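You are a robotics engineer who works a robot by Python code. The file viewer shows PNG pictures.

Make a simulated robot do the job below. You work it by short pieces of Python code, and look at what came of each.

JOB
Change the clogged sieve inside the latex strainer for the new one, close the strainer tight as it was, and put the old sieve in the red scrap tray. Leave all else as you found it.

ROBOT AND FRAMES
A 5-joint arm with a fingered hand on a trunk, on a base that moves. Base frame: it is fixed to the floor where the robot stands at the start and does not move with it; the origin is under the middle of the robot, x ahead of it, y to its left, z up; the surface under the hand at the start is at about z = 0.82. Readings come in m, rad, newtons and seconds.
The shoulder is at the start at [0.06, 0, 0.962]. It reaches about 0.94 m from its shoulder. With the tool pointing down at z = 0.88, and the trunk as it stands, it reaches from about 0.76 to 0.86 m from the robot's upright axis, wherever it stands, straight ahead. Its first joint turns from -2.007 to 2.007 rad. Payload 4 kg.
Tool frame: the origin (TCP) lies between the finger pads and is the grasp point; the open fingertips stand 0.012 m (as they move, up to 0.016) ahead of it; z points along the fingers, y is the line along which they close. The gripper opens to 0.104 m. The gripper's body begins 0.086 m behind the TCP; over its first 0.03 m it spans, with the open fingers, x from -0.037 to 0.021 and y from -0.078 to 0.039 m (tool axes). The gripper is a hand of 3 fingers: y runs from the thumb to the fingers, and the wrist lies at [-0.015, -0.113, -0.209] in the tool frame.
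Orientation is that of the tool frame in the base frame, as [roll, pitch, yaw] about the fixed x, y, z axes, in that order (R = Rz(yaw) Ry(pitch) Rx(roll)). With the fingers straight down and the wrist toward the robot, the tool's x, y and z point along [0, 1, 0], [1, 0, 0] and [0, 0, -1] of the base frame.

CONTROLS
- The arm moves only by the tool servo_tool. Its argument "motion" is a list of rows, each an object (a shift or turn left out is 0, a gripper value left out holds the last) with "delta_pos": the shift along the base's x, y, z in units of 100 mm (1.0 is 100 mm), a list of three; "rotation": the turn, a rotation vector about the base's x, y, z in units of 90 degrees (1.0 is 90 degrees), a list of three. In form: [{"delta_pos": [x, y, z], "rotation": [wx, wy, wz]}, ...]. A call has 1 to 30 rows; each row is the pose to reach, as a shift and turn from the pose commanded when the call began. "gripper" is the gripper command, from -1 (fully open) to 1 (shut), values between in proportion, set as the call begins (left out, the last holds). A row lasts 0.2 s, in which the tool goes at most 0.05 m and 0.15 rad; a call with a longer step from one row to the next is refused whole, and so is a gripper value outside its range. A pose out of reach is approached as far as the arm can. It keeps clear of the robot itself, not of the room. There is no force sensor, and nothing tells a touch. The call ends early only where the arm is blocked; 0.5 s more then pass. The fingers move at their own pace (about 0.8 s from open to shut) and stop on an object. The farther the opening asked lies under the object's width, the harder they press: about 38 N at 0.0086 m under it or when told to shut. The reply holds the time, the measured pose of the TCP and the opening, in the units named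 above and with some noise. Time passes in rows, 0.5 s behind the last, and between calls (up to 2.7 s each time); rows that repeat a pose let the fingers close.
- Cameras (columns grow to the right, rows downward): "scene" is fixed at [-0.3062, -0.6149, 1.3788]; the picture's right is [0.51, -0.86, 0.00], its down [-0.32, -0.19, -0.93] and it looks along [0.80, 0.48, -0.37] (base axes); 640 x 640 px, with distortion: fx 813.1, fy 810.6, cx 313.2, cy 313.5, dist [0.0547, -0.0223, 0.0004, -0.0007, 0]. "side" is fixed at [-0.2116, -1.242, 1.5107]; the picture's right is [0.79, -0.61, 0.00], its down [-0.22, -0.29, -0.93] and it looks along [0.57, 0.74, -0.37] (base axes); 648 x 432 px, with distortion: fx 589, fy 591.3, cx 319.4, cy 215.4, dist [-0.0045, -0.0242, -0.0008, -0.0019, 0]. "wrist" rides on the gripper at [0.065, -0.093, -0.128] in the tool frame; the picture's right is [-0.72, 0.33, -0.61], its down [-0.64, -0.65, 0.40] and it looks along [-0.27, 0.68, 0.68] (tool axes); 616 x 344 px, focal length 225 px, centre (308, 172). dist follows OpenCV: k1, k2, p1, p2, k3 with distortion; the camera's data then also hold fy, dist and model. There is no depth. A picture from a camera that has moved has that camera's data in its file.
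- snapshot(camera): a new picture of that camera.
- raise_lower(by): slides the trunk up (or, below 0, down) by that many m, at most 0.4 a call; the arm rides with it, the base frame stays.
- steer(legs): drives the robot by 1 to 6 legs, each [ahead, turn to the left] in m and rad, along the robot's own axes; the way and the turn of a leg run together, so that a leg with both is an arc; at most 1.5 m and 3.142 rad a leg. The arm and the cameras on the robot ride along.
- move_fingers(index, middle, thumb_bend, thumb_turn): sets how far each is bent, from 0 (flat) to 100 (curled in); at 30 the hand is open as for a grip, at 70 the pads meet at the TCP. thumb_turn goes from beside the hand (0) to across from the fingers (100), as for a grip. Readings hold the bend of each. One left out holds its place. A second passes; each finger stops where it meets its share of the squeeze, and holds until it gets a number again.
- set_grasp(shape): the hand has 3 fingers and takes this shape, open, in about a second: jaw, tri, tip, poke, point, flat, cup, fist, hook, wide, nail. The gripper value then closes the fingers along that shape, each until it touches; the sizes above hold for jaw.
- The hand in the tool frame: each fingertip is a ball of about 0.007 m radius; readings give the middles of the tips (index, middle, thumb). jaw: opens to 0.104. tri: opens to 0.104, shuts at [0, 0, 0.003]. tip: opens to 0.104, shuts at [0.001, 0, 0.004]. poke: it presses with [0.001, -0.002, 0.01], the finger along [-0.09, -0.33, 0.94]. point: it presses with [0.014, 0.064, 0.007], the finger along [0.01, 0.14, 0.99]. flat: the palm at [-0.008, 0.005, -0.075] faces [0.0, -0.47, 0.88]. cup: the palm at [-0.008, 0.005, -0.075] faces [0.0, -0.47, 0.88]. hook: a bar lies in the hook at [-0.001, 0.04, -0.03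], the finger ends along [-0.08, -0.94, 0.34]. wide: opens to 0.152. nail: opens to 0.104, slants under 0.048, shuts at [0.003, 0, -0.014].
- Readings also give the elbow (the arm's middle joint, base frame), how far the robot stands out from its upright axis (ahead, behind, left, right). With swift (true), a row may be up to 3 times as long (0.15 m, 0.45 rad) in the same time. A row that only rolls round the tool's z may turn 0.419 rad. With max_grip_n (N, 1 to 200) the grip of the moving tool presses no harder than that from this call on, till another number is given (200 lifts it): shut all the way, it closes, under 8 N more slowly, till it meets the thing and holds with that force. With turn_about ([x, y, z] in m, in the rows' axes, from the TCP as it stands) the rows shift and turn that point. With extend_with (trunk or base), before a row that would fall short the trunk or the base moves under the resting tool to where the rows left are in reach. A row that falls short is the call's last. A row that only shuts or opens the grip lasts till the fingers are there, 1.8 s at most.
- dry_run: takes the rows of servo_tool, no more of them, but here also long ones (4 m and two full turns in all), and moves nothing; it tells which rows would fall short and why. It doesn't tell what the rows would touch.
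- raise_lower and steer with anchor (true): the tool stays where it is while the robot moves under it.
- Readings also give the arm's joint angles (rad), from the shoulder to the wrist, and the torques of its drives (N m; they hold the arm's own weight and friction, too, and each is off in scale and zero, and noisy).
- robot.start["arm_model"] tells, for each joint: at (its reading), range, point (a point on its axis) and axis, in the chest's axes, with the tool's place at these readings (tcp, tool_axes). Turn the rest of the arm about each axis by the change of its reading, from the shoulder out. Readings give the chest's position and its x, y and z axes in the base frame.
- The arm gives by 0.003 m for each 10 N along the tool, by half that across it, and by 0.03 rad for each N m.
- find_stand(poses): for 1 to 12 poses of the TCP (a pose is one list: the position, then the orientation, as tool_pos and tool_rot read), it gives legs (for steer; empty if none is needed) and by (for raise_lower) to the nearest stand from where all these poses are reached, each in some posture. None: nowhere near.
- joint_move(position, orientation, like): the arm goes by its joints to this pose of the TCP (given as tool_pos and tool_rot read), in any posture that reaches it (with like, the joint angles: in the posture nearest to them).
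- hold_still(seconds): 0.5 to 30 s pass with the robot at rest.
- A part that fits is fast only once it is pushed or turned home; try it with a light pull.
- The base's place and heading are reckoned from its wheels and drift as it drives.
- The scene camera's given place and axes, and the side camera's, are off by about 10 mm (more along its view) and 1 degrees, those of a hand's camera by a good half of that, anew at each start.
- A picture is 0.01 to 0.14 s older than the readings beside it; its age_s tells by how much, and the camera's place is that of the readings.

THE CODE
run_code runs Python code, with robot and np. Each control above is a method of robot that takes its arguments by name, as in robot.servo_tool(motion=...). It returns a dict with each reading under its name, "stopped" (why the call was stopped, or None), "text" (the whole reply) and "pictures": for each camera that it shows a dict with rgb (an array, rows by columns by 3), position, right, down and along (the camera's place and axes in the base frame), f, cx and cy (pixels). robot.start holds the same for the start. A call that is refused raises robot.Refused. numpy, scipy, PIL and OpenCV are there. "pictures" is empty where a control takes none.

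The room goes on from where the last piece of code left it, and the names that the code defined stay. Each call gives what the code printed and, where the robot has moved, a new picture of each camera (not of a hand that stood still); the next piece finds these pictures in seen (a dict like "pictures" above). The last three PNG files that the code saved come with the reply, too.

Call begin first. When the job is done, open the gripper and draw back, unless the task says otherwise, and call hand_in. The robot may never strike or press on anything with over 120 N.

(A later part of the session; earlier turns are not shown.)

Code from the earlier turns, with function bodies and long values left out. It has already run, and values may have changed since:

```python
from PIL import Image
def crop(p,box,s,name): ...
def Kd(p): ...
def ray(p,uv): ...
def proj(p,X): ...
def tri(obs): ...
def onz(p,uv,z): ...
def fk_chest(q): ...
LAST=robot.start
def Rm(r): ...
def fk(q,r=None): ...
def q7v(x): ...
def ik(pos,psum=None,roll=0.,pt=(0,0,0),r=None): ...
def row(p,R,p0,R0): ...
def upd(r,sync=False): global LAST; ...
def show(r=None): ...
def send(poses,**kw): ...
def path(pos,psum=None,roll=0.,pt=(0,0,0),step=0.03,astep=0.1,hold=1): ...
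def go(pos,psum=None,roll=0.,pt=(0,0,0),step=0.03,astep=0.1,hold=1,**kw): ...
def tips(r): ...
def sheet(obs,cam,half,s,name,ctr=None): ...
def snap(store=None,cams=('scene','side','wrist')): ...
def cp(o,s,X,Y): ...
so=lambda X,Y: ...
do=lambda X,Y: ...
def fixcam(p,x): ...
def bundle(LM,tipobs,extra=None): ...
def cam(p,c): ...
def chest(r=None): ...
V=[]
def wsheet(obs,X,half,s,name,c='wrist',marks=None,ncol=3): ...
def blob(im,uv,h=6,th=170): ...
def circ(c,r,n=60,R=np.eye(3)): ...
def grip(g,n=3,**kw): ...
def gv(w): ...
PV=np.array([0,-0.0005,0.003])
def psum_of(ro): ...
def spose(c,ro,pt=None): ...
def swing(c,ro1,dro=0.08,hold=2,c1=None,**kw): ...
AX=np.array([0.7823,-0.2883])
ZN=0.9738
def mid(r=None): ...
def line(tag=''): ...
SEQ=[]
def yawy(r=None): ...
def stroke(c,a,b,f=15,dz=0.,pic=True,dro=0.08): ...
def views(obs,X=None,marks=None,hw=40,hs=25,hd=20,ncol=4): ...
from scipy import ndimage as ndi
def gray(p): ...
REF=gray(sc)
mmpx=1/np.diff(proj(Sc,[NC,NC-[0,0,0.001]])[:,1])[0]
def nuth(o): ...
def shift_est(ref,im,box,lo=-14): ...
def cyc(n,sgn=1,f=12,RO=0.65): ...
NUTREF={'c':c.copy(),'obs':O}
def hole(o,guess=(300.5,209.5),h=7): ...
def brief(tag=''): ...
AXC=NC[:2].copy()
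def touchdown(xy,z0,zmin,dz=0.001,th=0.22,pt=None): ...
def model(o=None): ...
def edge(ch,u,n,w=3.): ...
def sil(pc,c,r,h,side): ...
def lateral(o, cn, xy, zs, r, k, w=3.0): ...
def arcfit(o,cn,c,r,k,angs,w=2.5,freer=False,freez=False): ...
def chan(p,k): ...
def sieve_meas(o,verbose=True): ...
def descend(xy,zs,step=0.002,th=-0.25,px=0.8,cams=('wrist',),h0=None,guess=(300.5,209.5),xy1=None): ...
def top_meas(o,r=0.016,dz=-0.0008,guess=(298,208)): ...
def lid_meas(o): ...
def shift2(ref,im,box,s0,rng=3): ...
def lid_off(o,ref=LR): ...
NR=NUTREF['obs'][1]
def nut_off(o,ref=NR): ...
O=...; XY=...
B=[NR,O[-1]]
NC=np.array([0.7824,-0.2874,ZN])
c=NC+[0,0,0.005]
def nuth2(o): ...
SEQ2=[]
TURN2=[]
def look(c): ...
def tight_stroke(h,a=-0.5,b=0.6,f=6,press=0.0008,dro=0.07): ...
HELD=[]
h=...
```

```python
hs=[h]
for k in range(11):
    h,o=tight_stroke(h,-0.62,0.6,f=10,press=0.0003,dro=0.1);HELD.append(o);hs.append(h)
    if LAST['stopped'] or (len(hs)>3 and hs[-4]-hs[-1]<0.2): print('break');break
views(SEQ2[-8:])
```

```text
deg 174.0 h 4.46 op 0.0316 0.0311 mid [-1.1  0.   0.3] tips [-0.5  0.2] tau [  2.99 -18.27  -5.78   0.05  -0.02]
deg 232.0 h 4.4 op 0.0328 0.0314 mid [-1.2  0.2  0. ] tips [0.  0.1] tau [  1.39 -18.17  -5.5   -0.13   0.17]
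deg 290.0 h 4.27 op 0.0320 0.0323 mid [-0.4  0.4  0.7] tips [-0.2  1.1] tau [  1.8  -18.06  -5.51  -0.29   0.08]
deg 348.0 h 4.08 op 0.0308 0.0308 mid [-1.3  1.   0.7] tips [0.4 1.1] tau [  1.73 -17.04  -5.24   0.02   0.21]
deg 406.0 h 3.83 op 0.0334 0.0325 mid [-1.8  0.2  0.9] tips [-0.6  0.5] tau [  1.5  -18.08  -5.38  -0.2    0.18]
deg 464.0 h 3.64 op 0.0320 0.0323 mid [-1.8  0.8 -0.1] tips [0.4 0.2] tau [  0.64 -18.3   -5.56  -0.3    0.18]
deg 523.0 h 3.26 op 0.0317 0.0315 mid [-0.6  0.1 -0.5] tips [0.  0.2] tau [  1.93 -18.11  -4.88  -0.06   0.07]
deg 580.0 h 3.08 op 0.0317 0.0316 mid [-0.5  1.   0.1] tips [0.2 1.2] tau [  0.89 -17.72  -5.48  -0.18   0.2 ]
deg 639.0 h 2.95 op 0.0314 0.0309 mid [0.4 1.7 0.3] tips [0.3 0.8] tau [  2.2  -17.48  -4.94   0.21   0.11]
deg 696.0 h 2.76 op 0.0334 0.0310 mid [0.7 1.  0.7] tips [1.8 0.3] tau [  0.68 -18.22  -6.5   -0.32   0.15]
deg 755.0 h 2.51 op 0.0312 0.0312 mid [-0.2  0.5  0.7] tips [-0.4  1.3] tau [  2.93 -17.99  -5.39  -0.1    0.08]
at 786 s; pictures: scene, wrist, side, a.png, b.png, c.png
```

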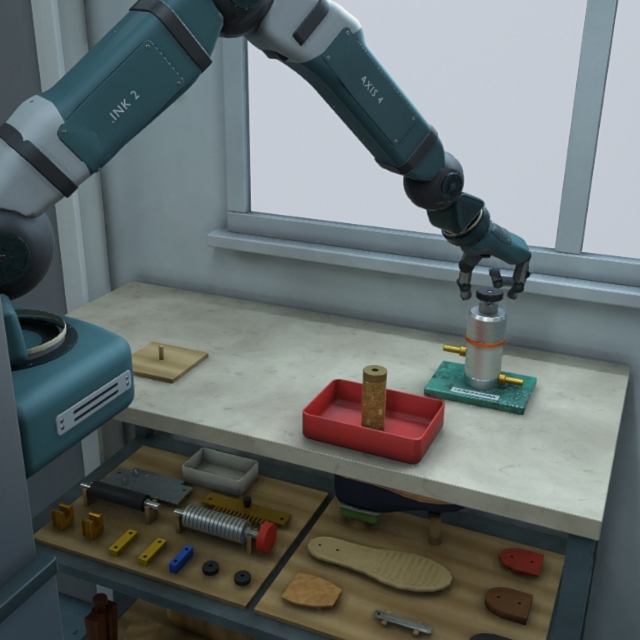

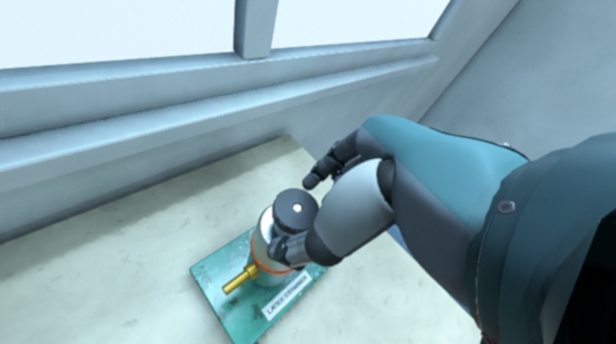

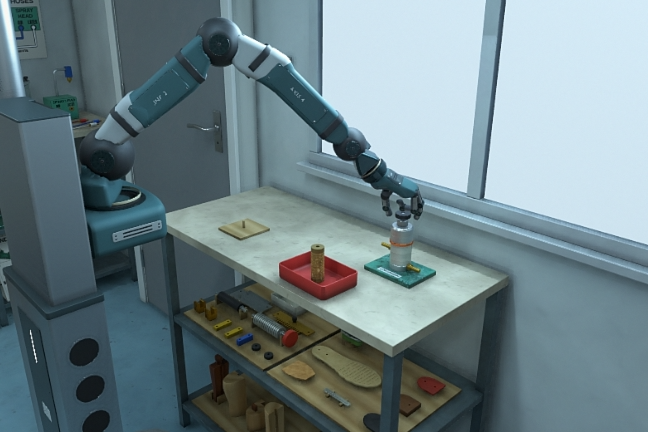

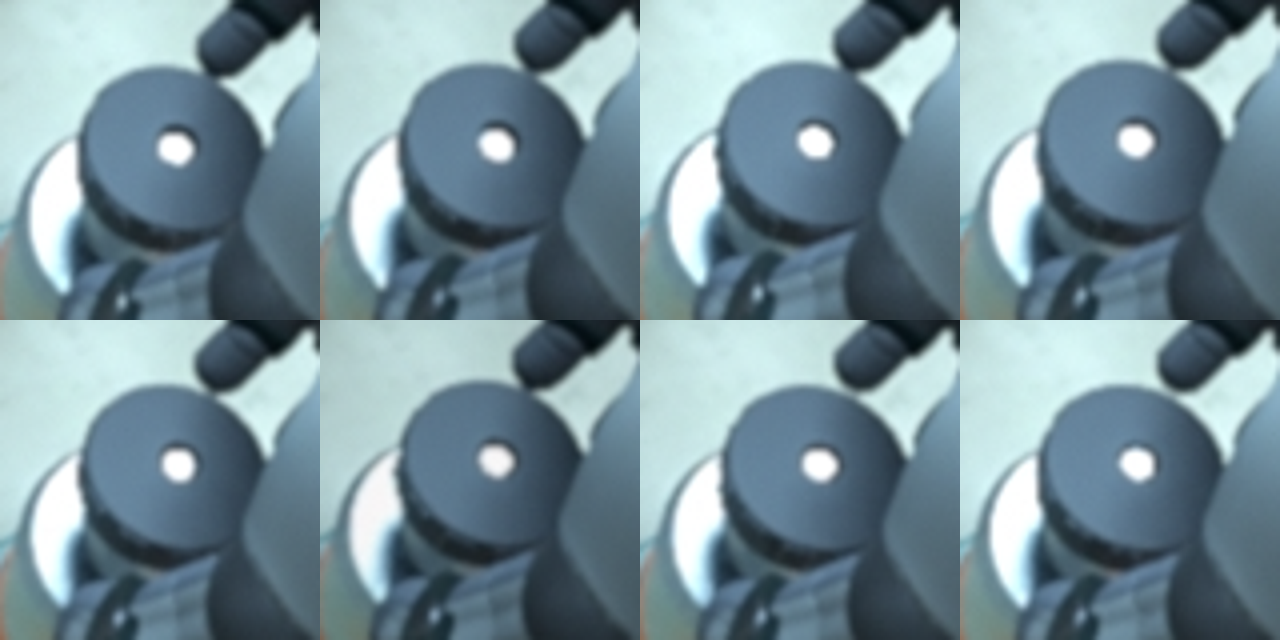

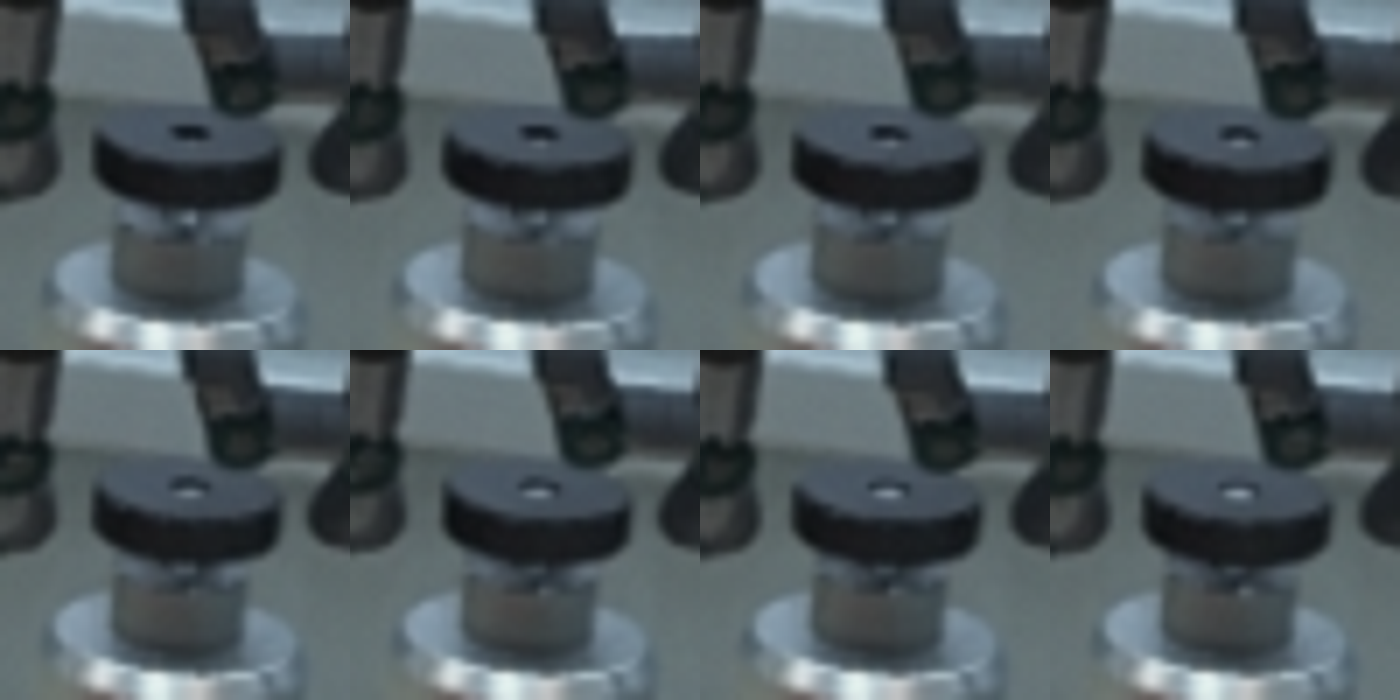

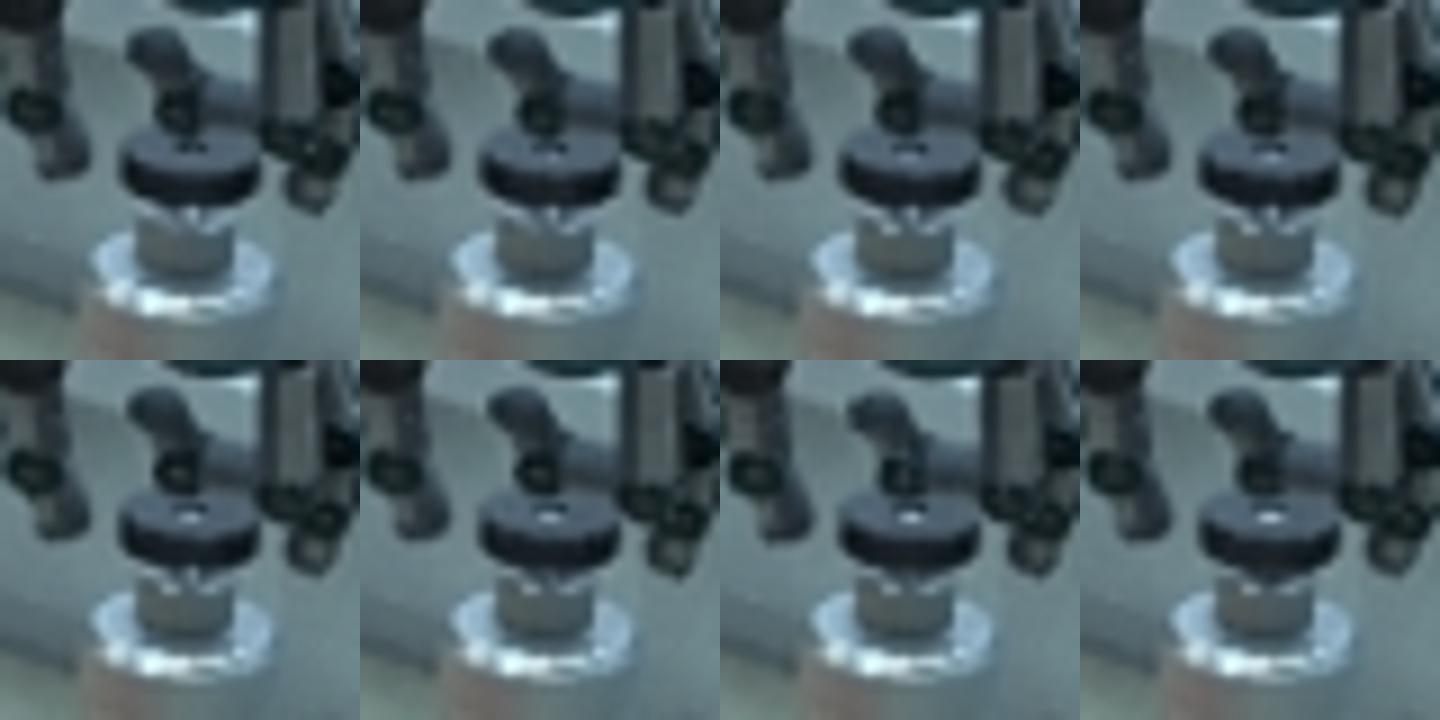

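```python
for k in range(10):
    h,o=tight_stroke(h,-0.62,0.6,f=10,press=0.0,dro=0.1);HELD.append(o);hs.append(h)
    if LAST['stopped'] or hs[-4]-hs[-1]<0.2 or h<0.7: print('break');break
views(SEQ2[-4:]+SEQ[:4][::-1])
```

```text
deg 813.0 h 2.39 op 0.0326 0.0326 mid [-1.  -0.2  0.1] tips [ 0.  -0.2] tau [  2.2  -18.19  -5.38  -0.26   0.16]
deg 871.0 h 2.13 op 0.0328 0.0334 mid [-0.2  0.4  0.1] tips [-0.2  0.3] tau [  1.15 -19.26  -6.43  -0.33   0.18]
deg 929.0 h 1.88 op 0.0330 0.0321 mid [-0.6  1.1  1.4] tips [ 0.5 -0.2] tau [  1.84 -17.73  -5.63  -0.3    0.15]
deg 987.0 h 1.82 op 0.0321 0.0316 mid [-1.6  1.1  0.4] tips [1.1 1.1] tau [  1.95 -17.25  -5.38  -0.02   0.16]
deg 1044.0 h 1.51 op 0.0340 0.0341 mid [-0.5 -0.2  0.6] tips [0.  0.7] tau [  3.5  -18.42  -5.84  -0.41   0.09]
deg 1102.0 h 1.38 op 0.0306 0.0303 mid [-0.8  1.3  0.1] tips [0.5 0.6] tau [  1.07 -17.32  -5.97  -0.34   0.16]
deg 1161.0 h 1.19 op 0.0316 0.0300 mid [-1.9  0.4  1.1] tips [ 0.4 -0.4] tau [  1.74 -16.85  -6.27  -0.28   0.2 ]
deg 1218.0 h 0.94 op 0.0320 0.0314 mid [0.1 1.6 0.1] tips [0.5 0.9] tau [  2.61 -18.25  -6.45  -0.54   0.21]
deg 1276.0 h 0.75 op 0.0341 0.0326 mid [-0.7  1.4  1.1] tips [1.1 1.5] tau [  1.88 -17.16  -5.89  -0.44   0.2 ]
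deg 1334.0 h 0.82 op 0.0308 0.0307 mid [-1.1  1.3 -0.4] tips [-0.4  1.1] tau [  1.87 -17.51  -4.93  -0.06   0.1 ]
at 886 s; pictures: scene, wrist, side, a.png, b.png, c.png
```

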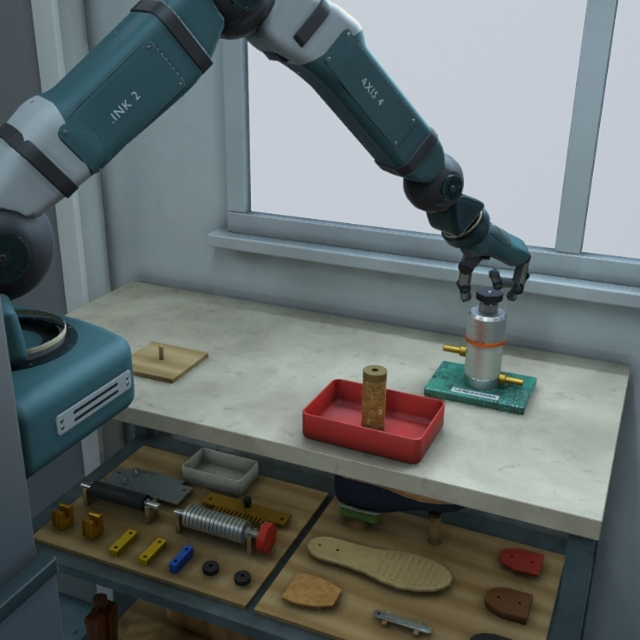

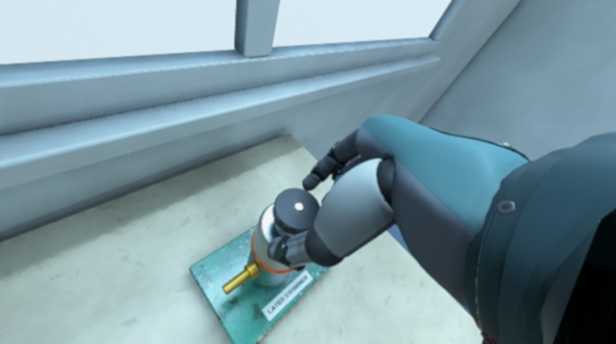

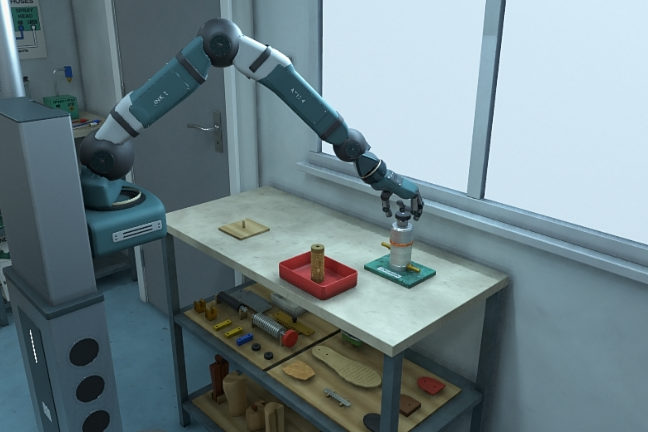

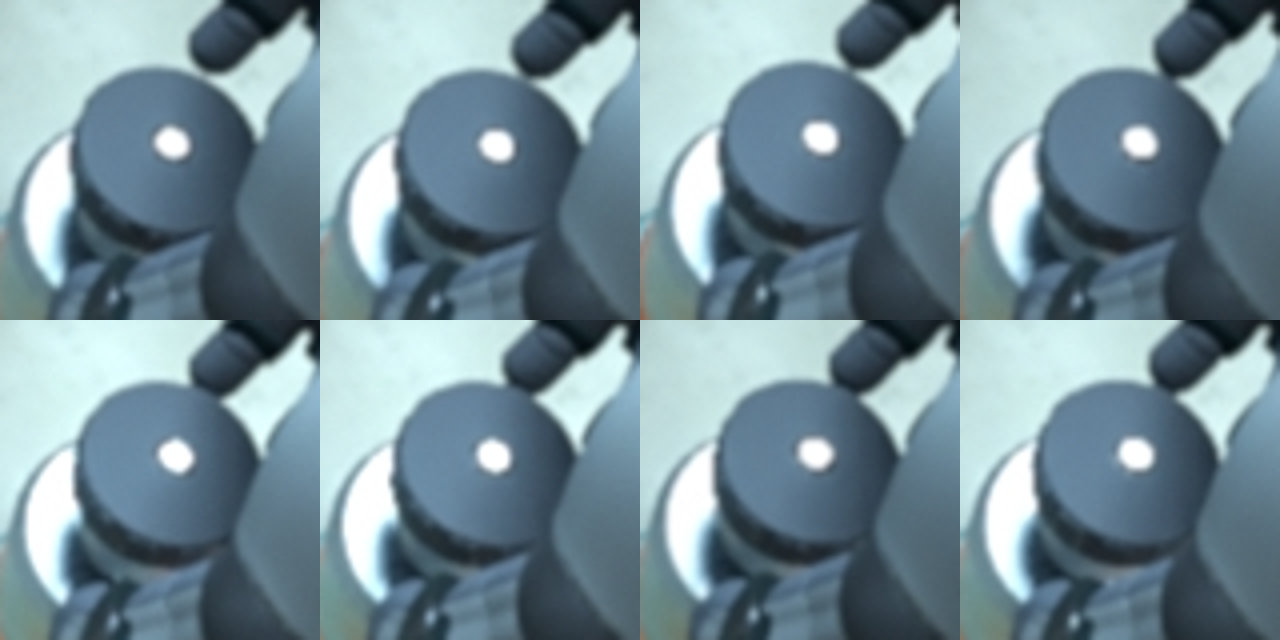

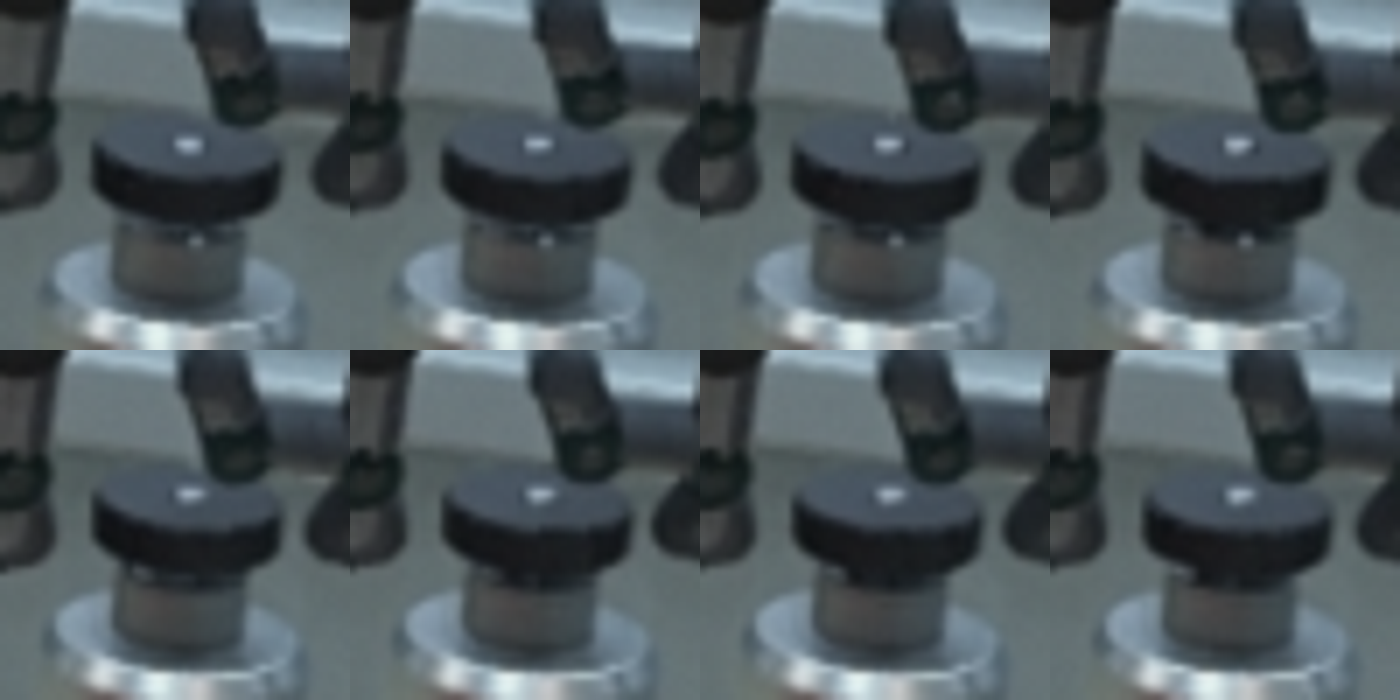

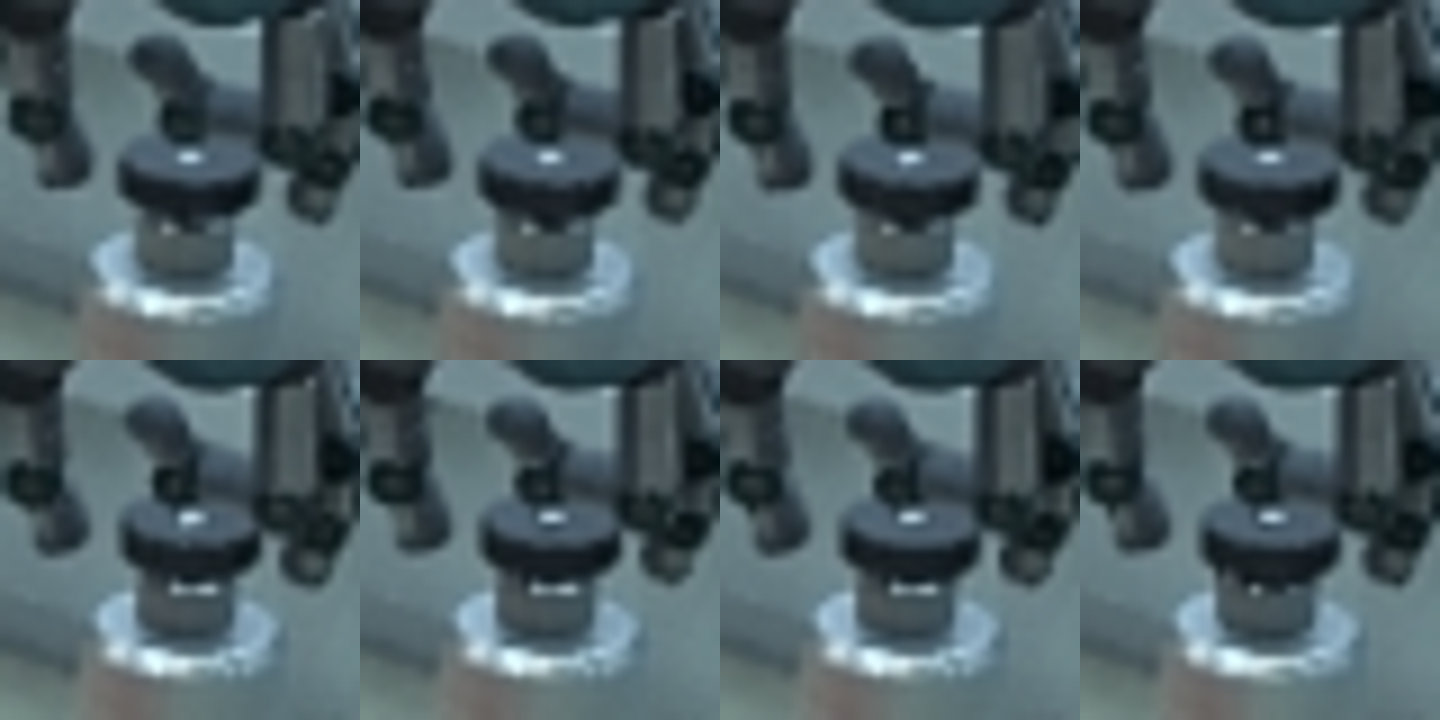

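```python
def rodpix(o):
    pc=cam(o['wrist'],'wrist');u=proj(pc,[*AX,0.9817])[0]
    u=blob(o['wrist']['rgb'],u,7,190);return blob(o['wrist']['rgb'],u,6,190)
def unwrap(o,h=0.,rs=np.arange(0.015,0.0235,0.00025),angs=np.arange(0,360,1.5)):
    pc=dict(cam(o['wrist'],'wrist'));u=rodpix(o);c=onz(pc,u,0.9817);c[2]=0.9790+h/1000
    t=np.radians(angs);g=gray(o['wrist']);out=[]
    for r in rs:
        U=proj(pc,c+np.c_[r*np.cos(t),r*np.sin(t),0*t]);out.append(ndi.map_coordinates(g,[U[:,1],U[:,0]],order=3))
    return np.array(out)
ims=[unwrap(o,hh) for o,hh in [(V[1],0),(V[2],0),(V[5],0),(SEQ[0],.15),(SEQ[1],.35),(SEQ2[-3],.9),(SEQ2[-2],.7),(SEQ2[-1],.5)]]
a=np.vstack(ims);a=np.clip((a-20)*1.5,0,255).astype(np.uint8)
Image.fromarray(a).resize((a.shape[1]*6,a.shape[0]*4),Image.BICUBIC).save('a.png')
for box in [(422,358,450,398),(505,372,542,416)]:
    print('plate',shift2(REF,gray(SEQ2[-1]['scene']),box,(0,0)))
```

```text
plate (array([-0.2431,  0.0723]), np.float64(0.04790386073025754))
plate (array([-0.3023,  0.0758]), np.float64(0.06756252312852082))
at 886 s; pictures: a.png
```

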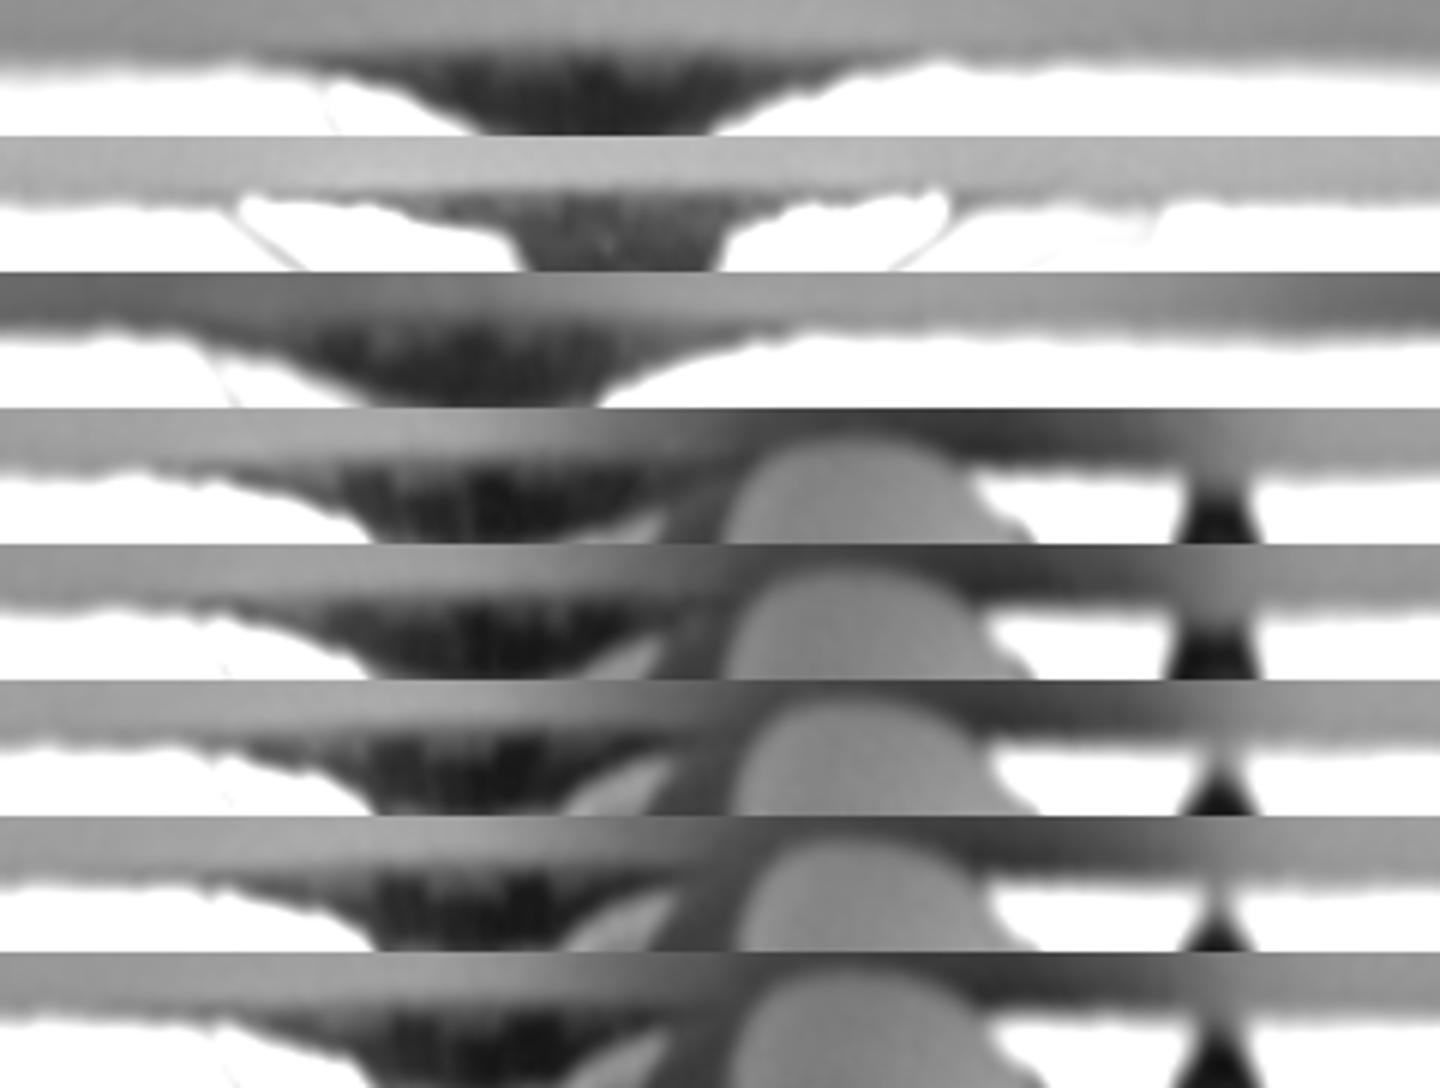

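```python
def plate(o):
    g=gray(o['scene']);return [shift2(REF,g,b,(0,0))[0].round(2) for b in [(422,358,450,398),(505,372,542,416)]]
print('window',shift2(REF,gray(SEQ2[-1]['scene']),(545,230,600,290),(0,0)))
def fine_stroke(h,rolls,f=200,lim=0.45):
    c=NC+[0,0,h/1000]
    swing(c,rolls[0],dro=0.11,hold=1);grip(1,5,max_grip_n=f);y0=yawy();line('shut')
    for ro in rolls[1:]:
        swing(c,ro,dro=0.04,hold=1);line()
        if LAST['stopped'] or LAST['joint torques'][6]-0.16>lim or LAST['fingertips'][2][0]<-0.006: print('limit');break
    TURN2.append(y0-yawy());o=snap();HELD.append(o)
    grip(gv(0.052),2);h=look(c);print('deg',np.degrees(sum(TURN2)).round(0),'h',h,'plate',plate(SEQ2[-1]));return h
h=fine_stroke(0.4,np.arange(-0.45,0.5,0.15),f=25)
h=fine_stroke(0.3,np.arange(-0.45,0.5,0.15),f=25)
views(SEQ2[-3:]+[SEQ[0]])
```

```text
window (array([0.0039, 0.0084]), np.float64(0.15339024349067232))
shut roll -0.450/-0.443 yaw -0.120 op 0.0323 mid [-1.5  1.4  2.2] tips [[7.4, 21.0, 4.7], [-2.2, -22.8, 2.6]] tau [ -1.99 -17.57  -6.04   0.11   0.33]
 roll -0.300/-0.300 yaw -0.240 op 0.032 mid [ 0.8  6.2 -1.2] tips [[10.8, 20.9, 4.5], [6.0, -22.6, 2.8]] tau [ -0.88 -18.29  -6.07  -0.29   0.24]
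 roll -0.150/-0.145 yaw -0.368 op 0.0281 mid [0.8 5.5 0.6] tips [[-0.1, 21.3, 4.2], [8.2, -20.4, 2.0]] tau [  4.95 -19.93  -7.69  -0.66  -0.01]
 roll -0.000/0.003 yaw -0.494 op 0.0275 mid [1.8 5.7 0.1] tips [[-0.2, 21.3, 4.2], [2.8, -22.2, 2.8]] tau [  7.6  -19.16  -6.84  -0.18  -0.25]
 roll 0.150/0.154 yaw -0.619 op 0.0277 mid [ 3.   5.7 -0.1] tips [[1.9, 21.0, 4.3], [1.8, -21.2, 3.4]] tau [  9.08 -19.92  -7.09  -0.62  -0.15]
 roll 0.300/0.300 yaw -0.743 op 0.0277 mid [2.2 4.6 0.2] tips [[1.9, 21.0, 4.3], [0.6, -21.7, 3.7]] tau [  9.15 -18.72  -5.5   -0.06  -0.14]
 roll 0.450/0.452 yaw -0.867 op 0.0276 mid [3.1 4.3 0.5] tips [[1.9, 21.0, 4.3], [0.6, -21.7, 3.7]] tau [  9.29 -19.16  -6.09  -0.1   -0.12]
deg 1377.0 h 0.44 plate [array([-0.19,  0.11]), array([-0.28,  0.07])]
shut roll -0.450/-0.447 yaw -0.114 op 0.0291 mid [-0.5 -0.3 -0.7] tips [[1.3, 22.5, 4.2], [1.7, -22.1, 3.1]] tau [  0.67 -19.44  -6.22  -0.32   0.19]
 roll -0.300/-0.297 yaw -0.242 op 0.029 mid [-0.7 -0.5 -0.6] tips [[1.3, 22.5, 4.2], [0.4, -22.7, 3.3]] tau [  1.75 -19.18  -6.97  -0.38   0.19]
 roll -0.150/-0.154 yaw -0.364 op 0.0291 mid [-1.1  0.8  0.5] tips [[1.3, 22.5, 4.2], [0.4, -22.7, 3.3]] tau [  1.79 -19.64  -7.34  -0.45   0.21]
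 roll -0.000/-0.003 yaw -0.491 op 0.0292 mid [0.1 0.6 1.5] tips [[1.3, 22.5, 4.2], [1.2, -23.1, 1.8]] tau [  1.66 -19.2   -6.    -0.1    0.21]
 roll 0.150/0.145 yaw -0.620 op 0.0292 mid [0.5 0.4 1.6] tips [[1.3, 22.5, 4.2], [1.2, -23.1, 1.8]] tau [  2.59 -20.16  -8.    -0.54   0.18]
 roll 0.300/0.302 yaw -0.751 op 0.0292 mid [0.7 0.7 1.7] tips [[1.3, 22.5, 4.2], [1.2, -23.1, 1.8]] tau [  0.72 -20.07  -6.95  -0.36   0.27]
 roll 0.450/0.449 yaw -0.870 op 0.0293 mid [-0.7  0.9  0.4] tips [[1.3, 22.5, 4.2], [1.2, -23.1, 1.8]] tau [  1.08 -20.02  -7.09  -0.55   0.21]
deg 1420.0 h 0.31 plate [array([-0.22,  0.11]), array([-0.3 ,  0.09])]
at 914 s; pictures: scene, wrist, side, a.png, b.png, c.png
```

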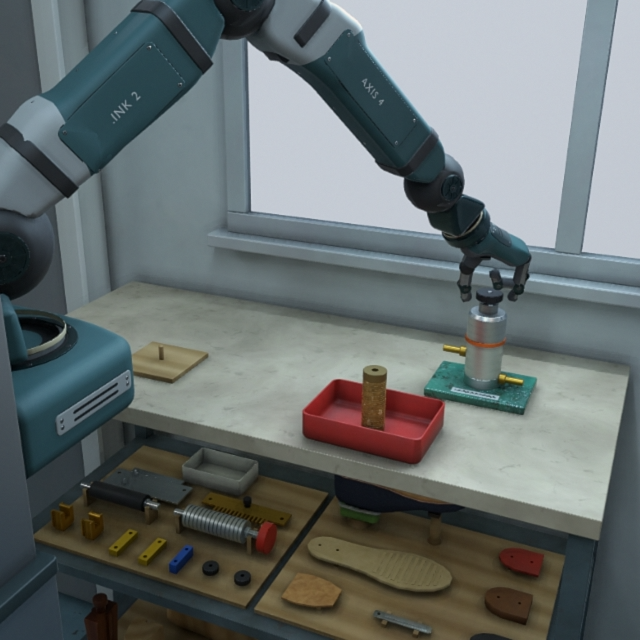

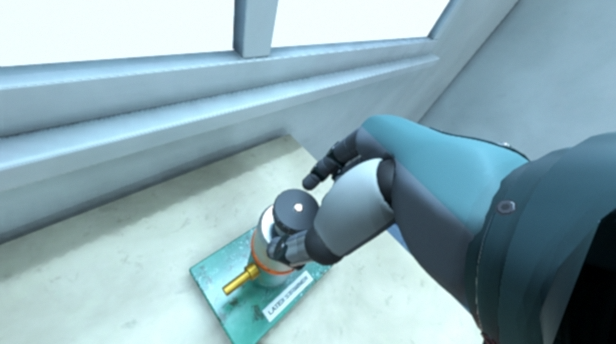

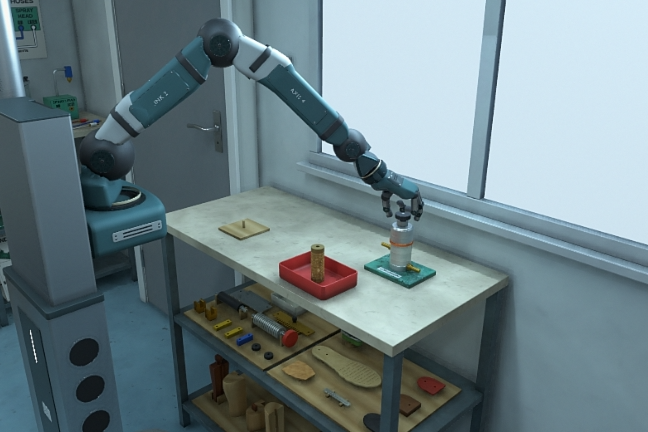

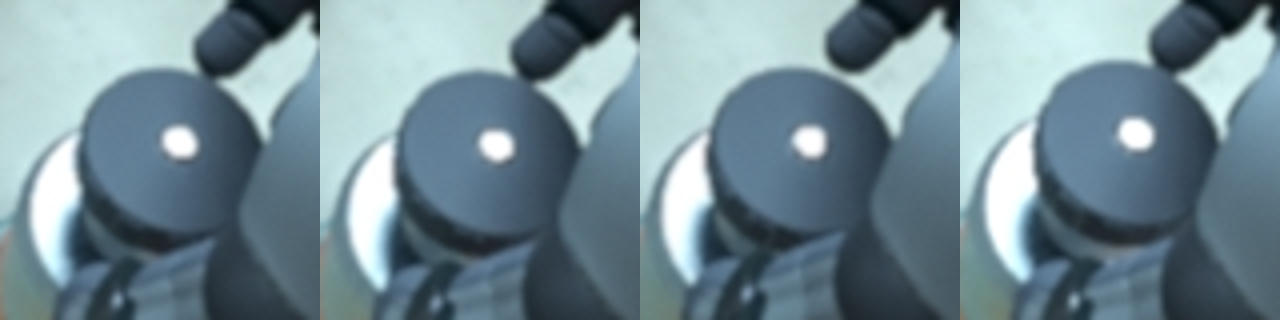

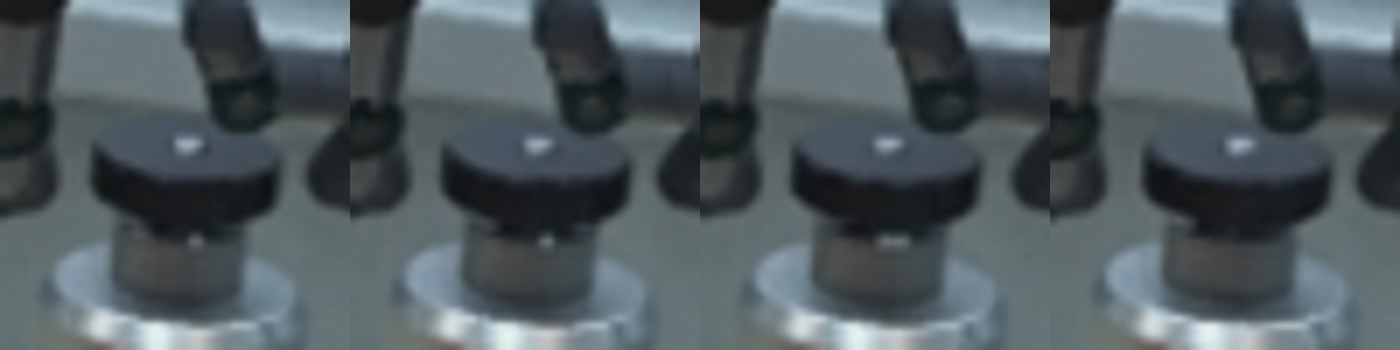

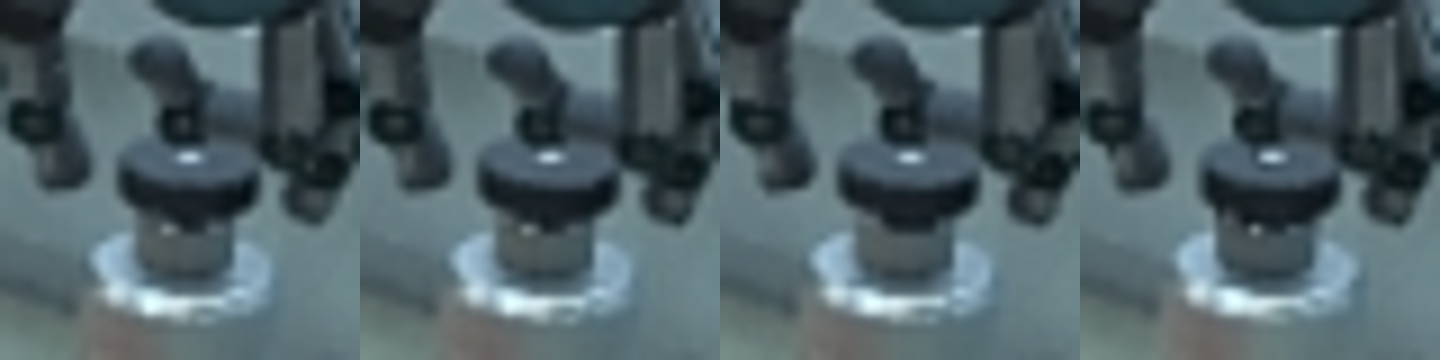

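```python
def fine_stroke(h,rolls,f=200,lim=0.45):
    c=NC+[0,0,h/1000]
    swing(c,rolls[0],dro=0.11,hold=2);grip(1,5,max_grip_n=7);grip(1,2,max_grip_n=min(f,18));grip(1,2,max_grip_n=f);y0=yawy();line('shut')
    for ro in rolls[1:]:
        swing(c,ro,dro=0.04,hold=1);line()
        T=np.array(LAST['fingertips'])
        if LAST['stopped'] or LAST['joint torques'][6]-0.16>lim or np.abs(T[[0,2],0]).max()>0.006 or abs(LAST['joint torques'][0]-1.5)>6: print('limit');break
    TURN2.append(y0-yawy());o=snap();HELD.append(o)
    grip(gv(0.052),2);h=look(c);print('deg',np.degrees(sum(TURN2)).round(0),'h',h,'plate',plate(SEQ2[-1]));return h
h=fine_stroke(0.2,np.arange(-0.45,0.5,0.1),f=25)
views(SEQ2[-3:]+[SEQ[0]])
```

```text
shut roll -0.450/-0.445 yaw -0.119 op 0.0289 mid [-2.1  1.2 -0.2] tips [[5.2, 20.5, 4.3], [-2.7, -23.9, 3.1]] tau [ -0.07 -18.25  -5.53   0.     0.27]
 roll -0.350/-0.353 yaw -0.195 op 0.0285 mid [-0.8  1.   0.6] tips [[4.1, 22.1, 4.3], [0.8, -22.6, 3.4]] tau [ -1.63 -18.44  -5.82   0.01   0.45]
 roll -0.250/-0.255 yaw -0.279 op 0.0275 mid [-1.5  1.3  0.3] tips [[0.7, 21.8, 4.3], [5.1, -23.7, 3.5]] tau [ -2.08 -18.15  -5.57   0.26   0.44]
 roll -0.150/-0.152 yaw -0.368 op 0.0275 mid [-0.7  1.8  0.1] tips [[1.8, 21.9, 3.3], [5.1, -23.7, 3.5]] tau [ -2.03 -19.57  -6.05  -0.18   0.38]
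 roll -0.050/-0.051 yaw -0.452 op 0.0279 mid [-1.  -0.4  0.4] tips [[1.8, 21.9, 3.3], [1.8, -22.6, 3.1]] tau [ -1.35 -19.7   -7.06  -0.53   0.4 ]
 roll 0.050/0.051 yaw -0.539 op 0.0278 mid [-1.  -0.3  0.6] tips [[1.8, 21.9, 3.3], [1.8, -22.6, 3.1]] tau [ -0.09 -20.55  -6.7   -0.22   0.36]
 roll 0.150/0.147 yaw -0.620 op 0.027 mid [-0.1 -0.   0.1] tips [[-0.2, 22.0, 3.8], [5.1, -22.5, 3.3]] tau [ -0.57 -19.47  -6.51  -0.25   0.3 ]
 roll 0.250/0.253 yaw -0.708 op 0.0267 mid [-0.1 -0.   0.2] tips [[-0.2, 22.0, 3.8], [3.6, -22.6, 2.9]] tau [  0.13 -20.12  -6.17  -0.31   0.25]
 roll 0.350/0.347 yaw -0.787 op 0.0266 mid [-1. -1.  0.] tips [[-0.2, 22.0, 3.8], [-0.4, -22.9, 3.0]] tau [  1.75 -18.73  -5.17  -0.02   0.05]
 roll 0.450/0.450 yaw -0.871 op 0.0266 mid [-0.7 -0.8  0.2] tips [[-0.2, 22.0, 3.8], [-0.4, -22.9, 3.0]] tau [  2.88 -19.52  -5.21   0.05   0.08]
deg 1463.0 h 0.19 plate [array([-0.23,  0.1 ]), array([-0.32,  0.09])]
at 933 s; pictures: scene, wrist, side, a.png, b.png, c.png
```

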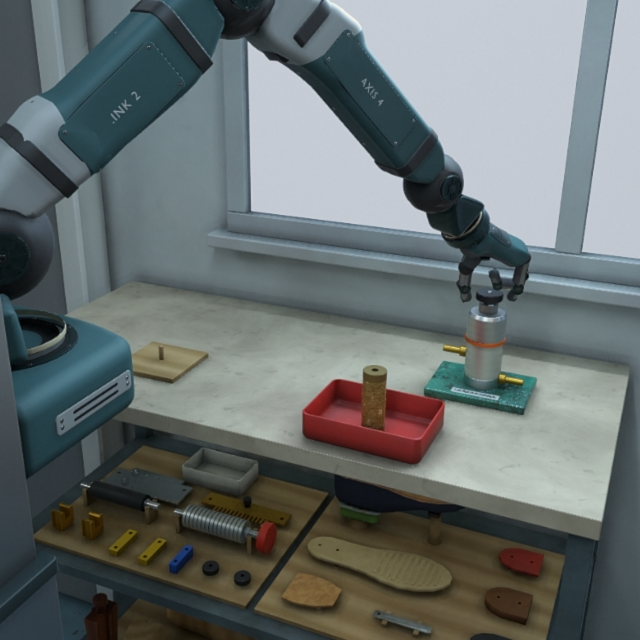

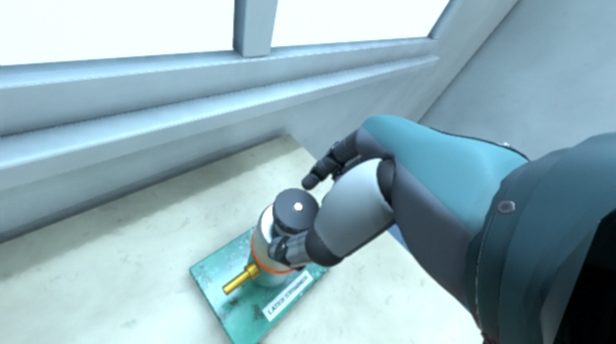

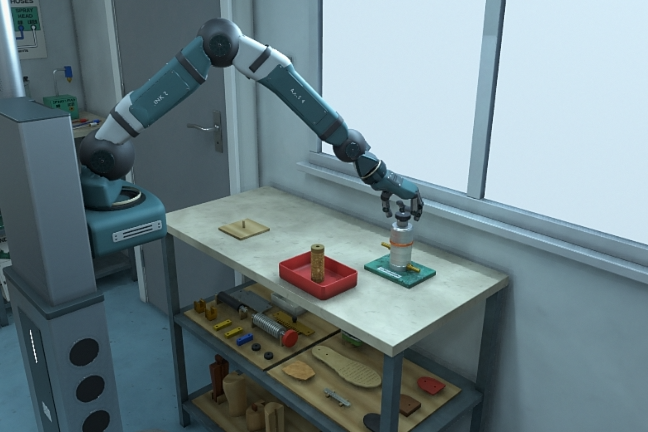

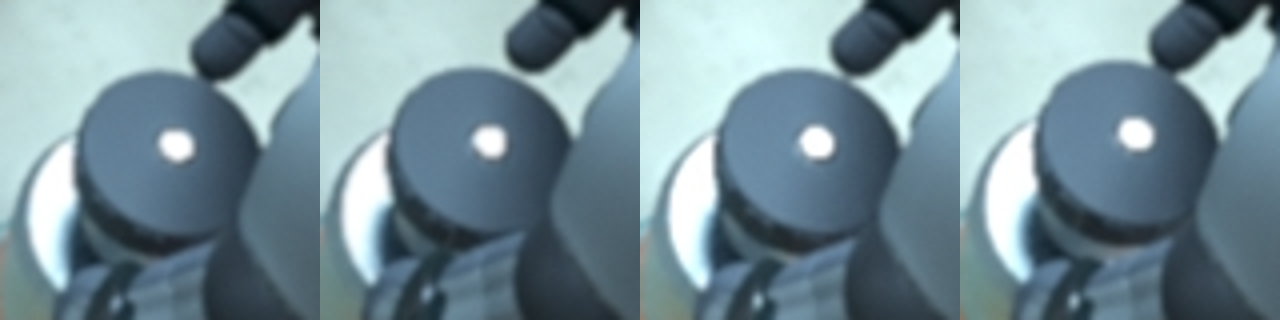

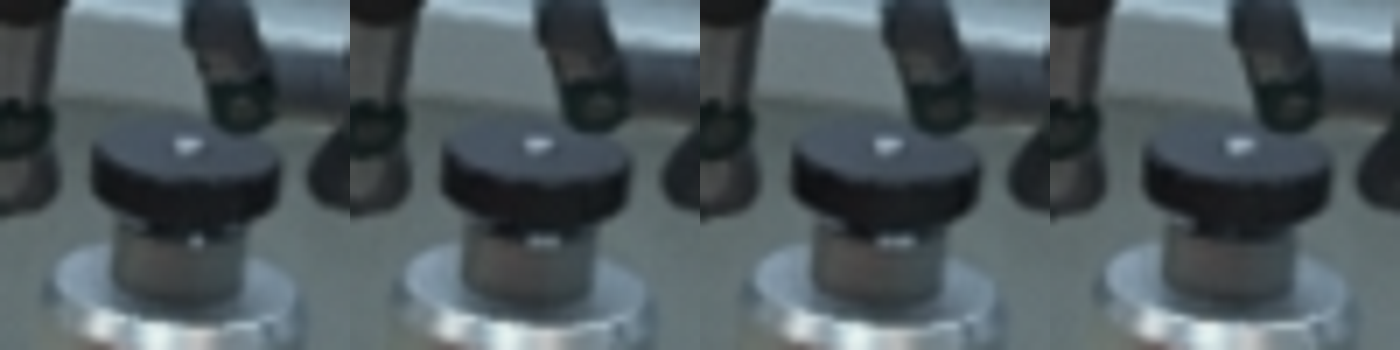

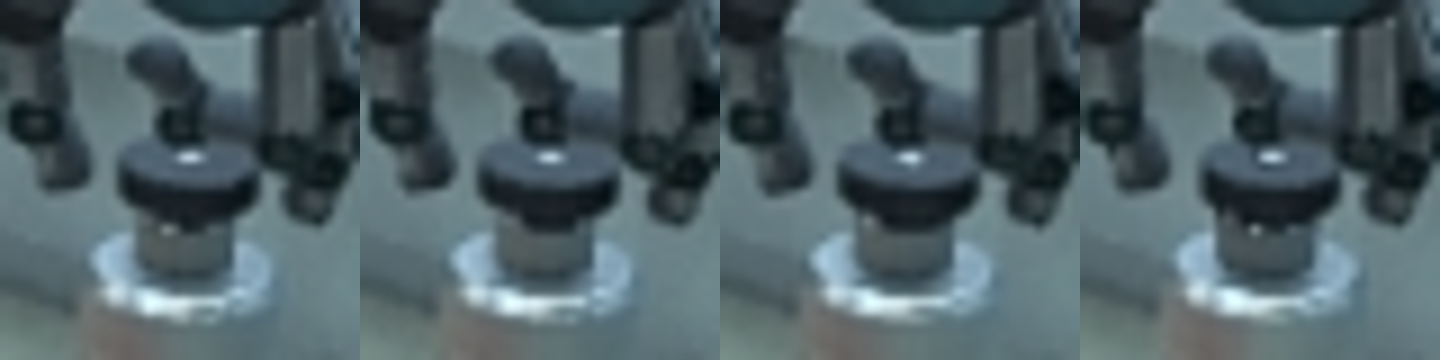

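```python
ANG=np.arange(0,360,1.5)
def prof(o,h):
    u=unwrap(o,h,rs=np.arange(0.0182,0.0200,0.00025)).mean(0);u=np.log(u+10)
    return u-ndi.gaussian_filter1d(u,8,mode='wrap')
cum=np.degrees(np.cumsum([0]+TURN2));print(len(SEQ2),len(cum))
hh=np.clip(5.1-cum/360*1.25,0,None)
PR=np.array([prof(o,x) for o,x in zip(SEQ2,hh)])
mask=((ANG<160)|((ANG>255)&(ANG<285))|(ANG>325)).astype(float)
Pm=(PR-PR.mean(0))*mask
for N in range(8,33):
    z=Pm@np.exp(-1j*N*np.radians(ANG))
    print(N,round(np.abs(z).mean(),2),round(abs((z*np.exp(-1j*N*np.radians(cum))).mean()),2),round(abs((z[1:]*np.conj(z[:-1])*np.exp(-1j*N*np.radians(np.diff(cum)))).mean())**.5,2),end=' | ')
a=np.clip(128+PR*mask*900,0,255).astype(np.uint8);Image.fromarray(a).resize((a.shape[1]*6,a.shape[0]*20),Image.NEAREST).save('a.png')
```

```text
28 28
8 0.5 0.08 0.18 | 9 1.19 0.05 1.01 | 10 2.54 0.5 2.39 | 11 2.88 0.76 2.71 | 12 2.07 0.39 1.93 | 13 1.76 0.15 1.59 | 14 1.61 0.18 1.46 | 15 0.81 0.11 0.7 | 16 0.67 0.2 0.37 | 17 0.72 0.18 0.41 | 18 0.65 0.09 0.27 | 19 0.72 0.1 0.3 | 20 0.51 0.15 0.21 | 21 0.74 0.04 0.48 | 22 1.25 0.19 0.82 | 23 1.28 0.41 0.83 | 24 0.82 0.26 0.52 | 25 0.74 0.13 0.44 | 26 0.7 0.1 0.48 | 27 0.45 0.09 0.2 | 28 0.41 0.09 0.19 | 29 0.36 0.13 0.12 | 30 0.34 0.06 0.1 | 31 0.4 0.02 0.15 | 32 0.41 0.06 0.17 |
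at 933 s; pictures: a.png
```

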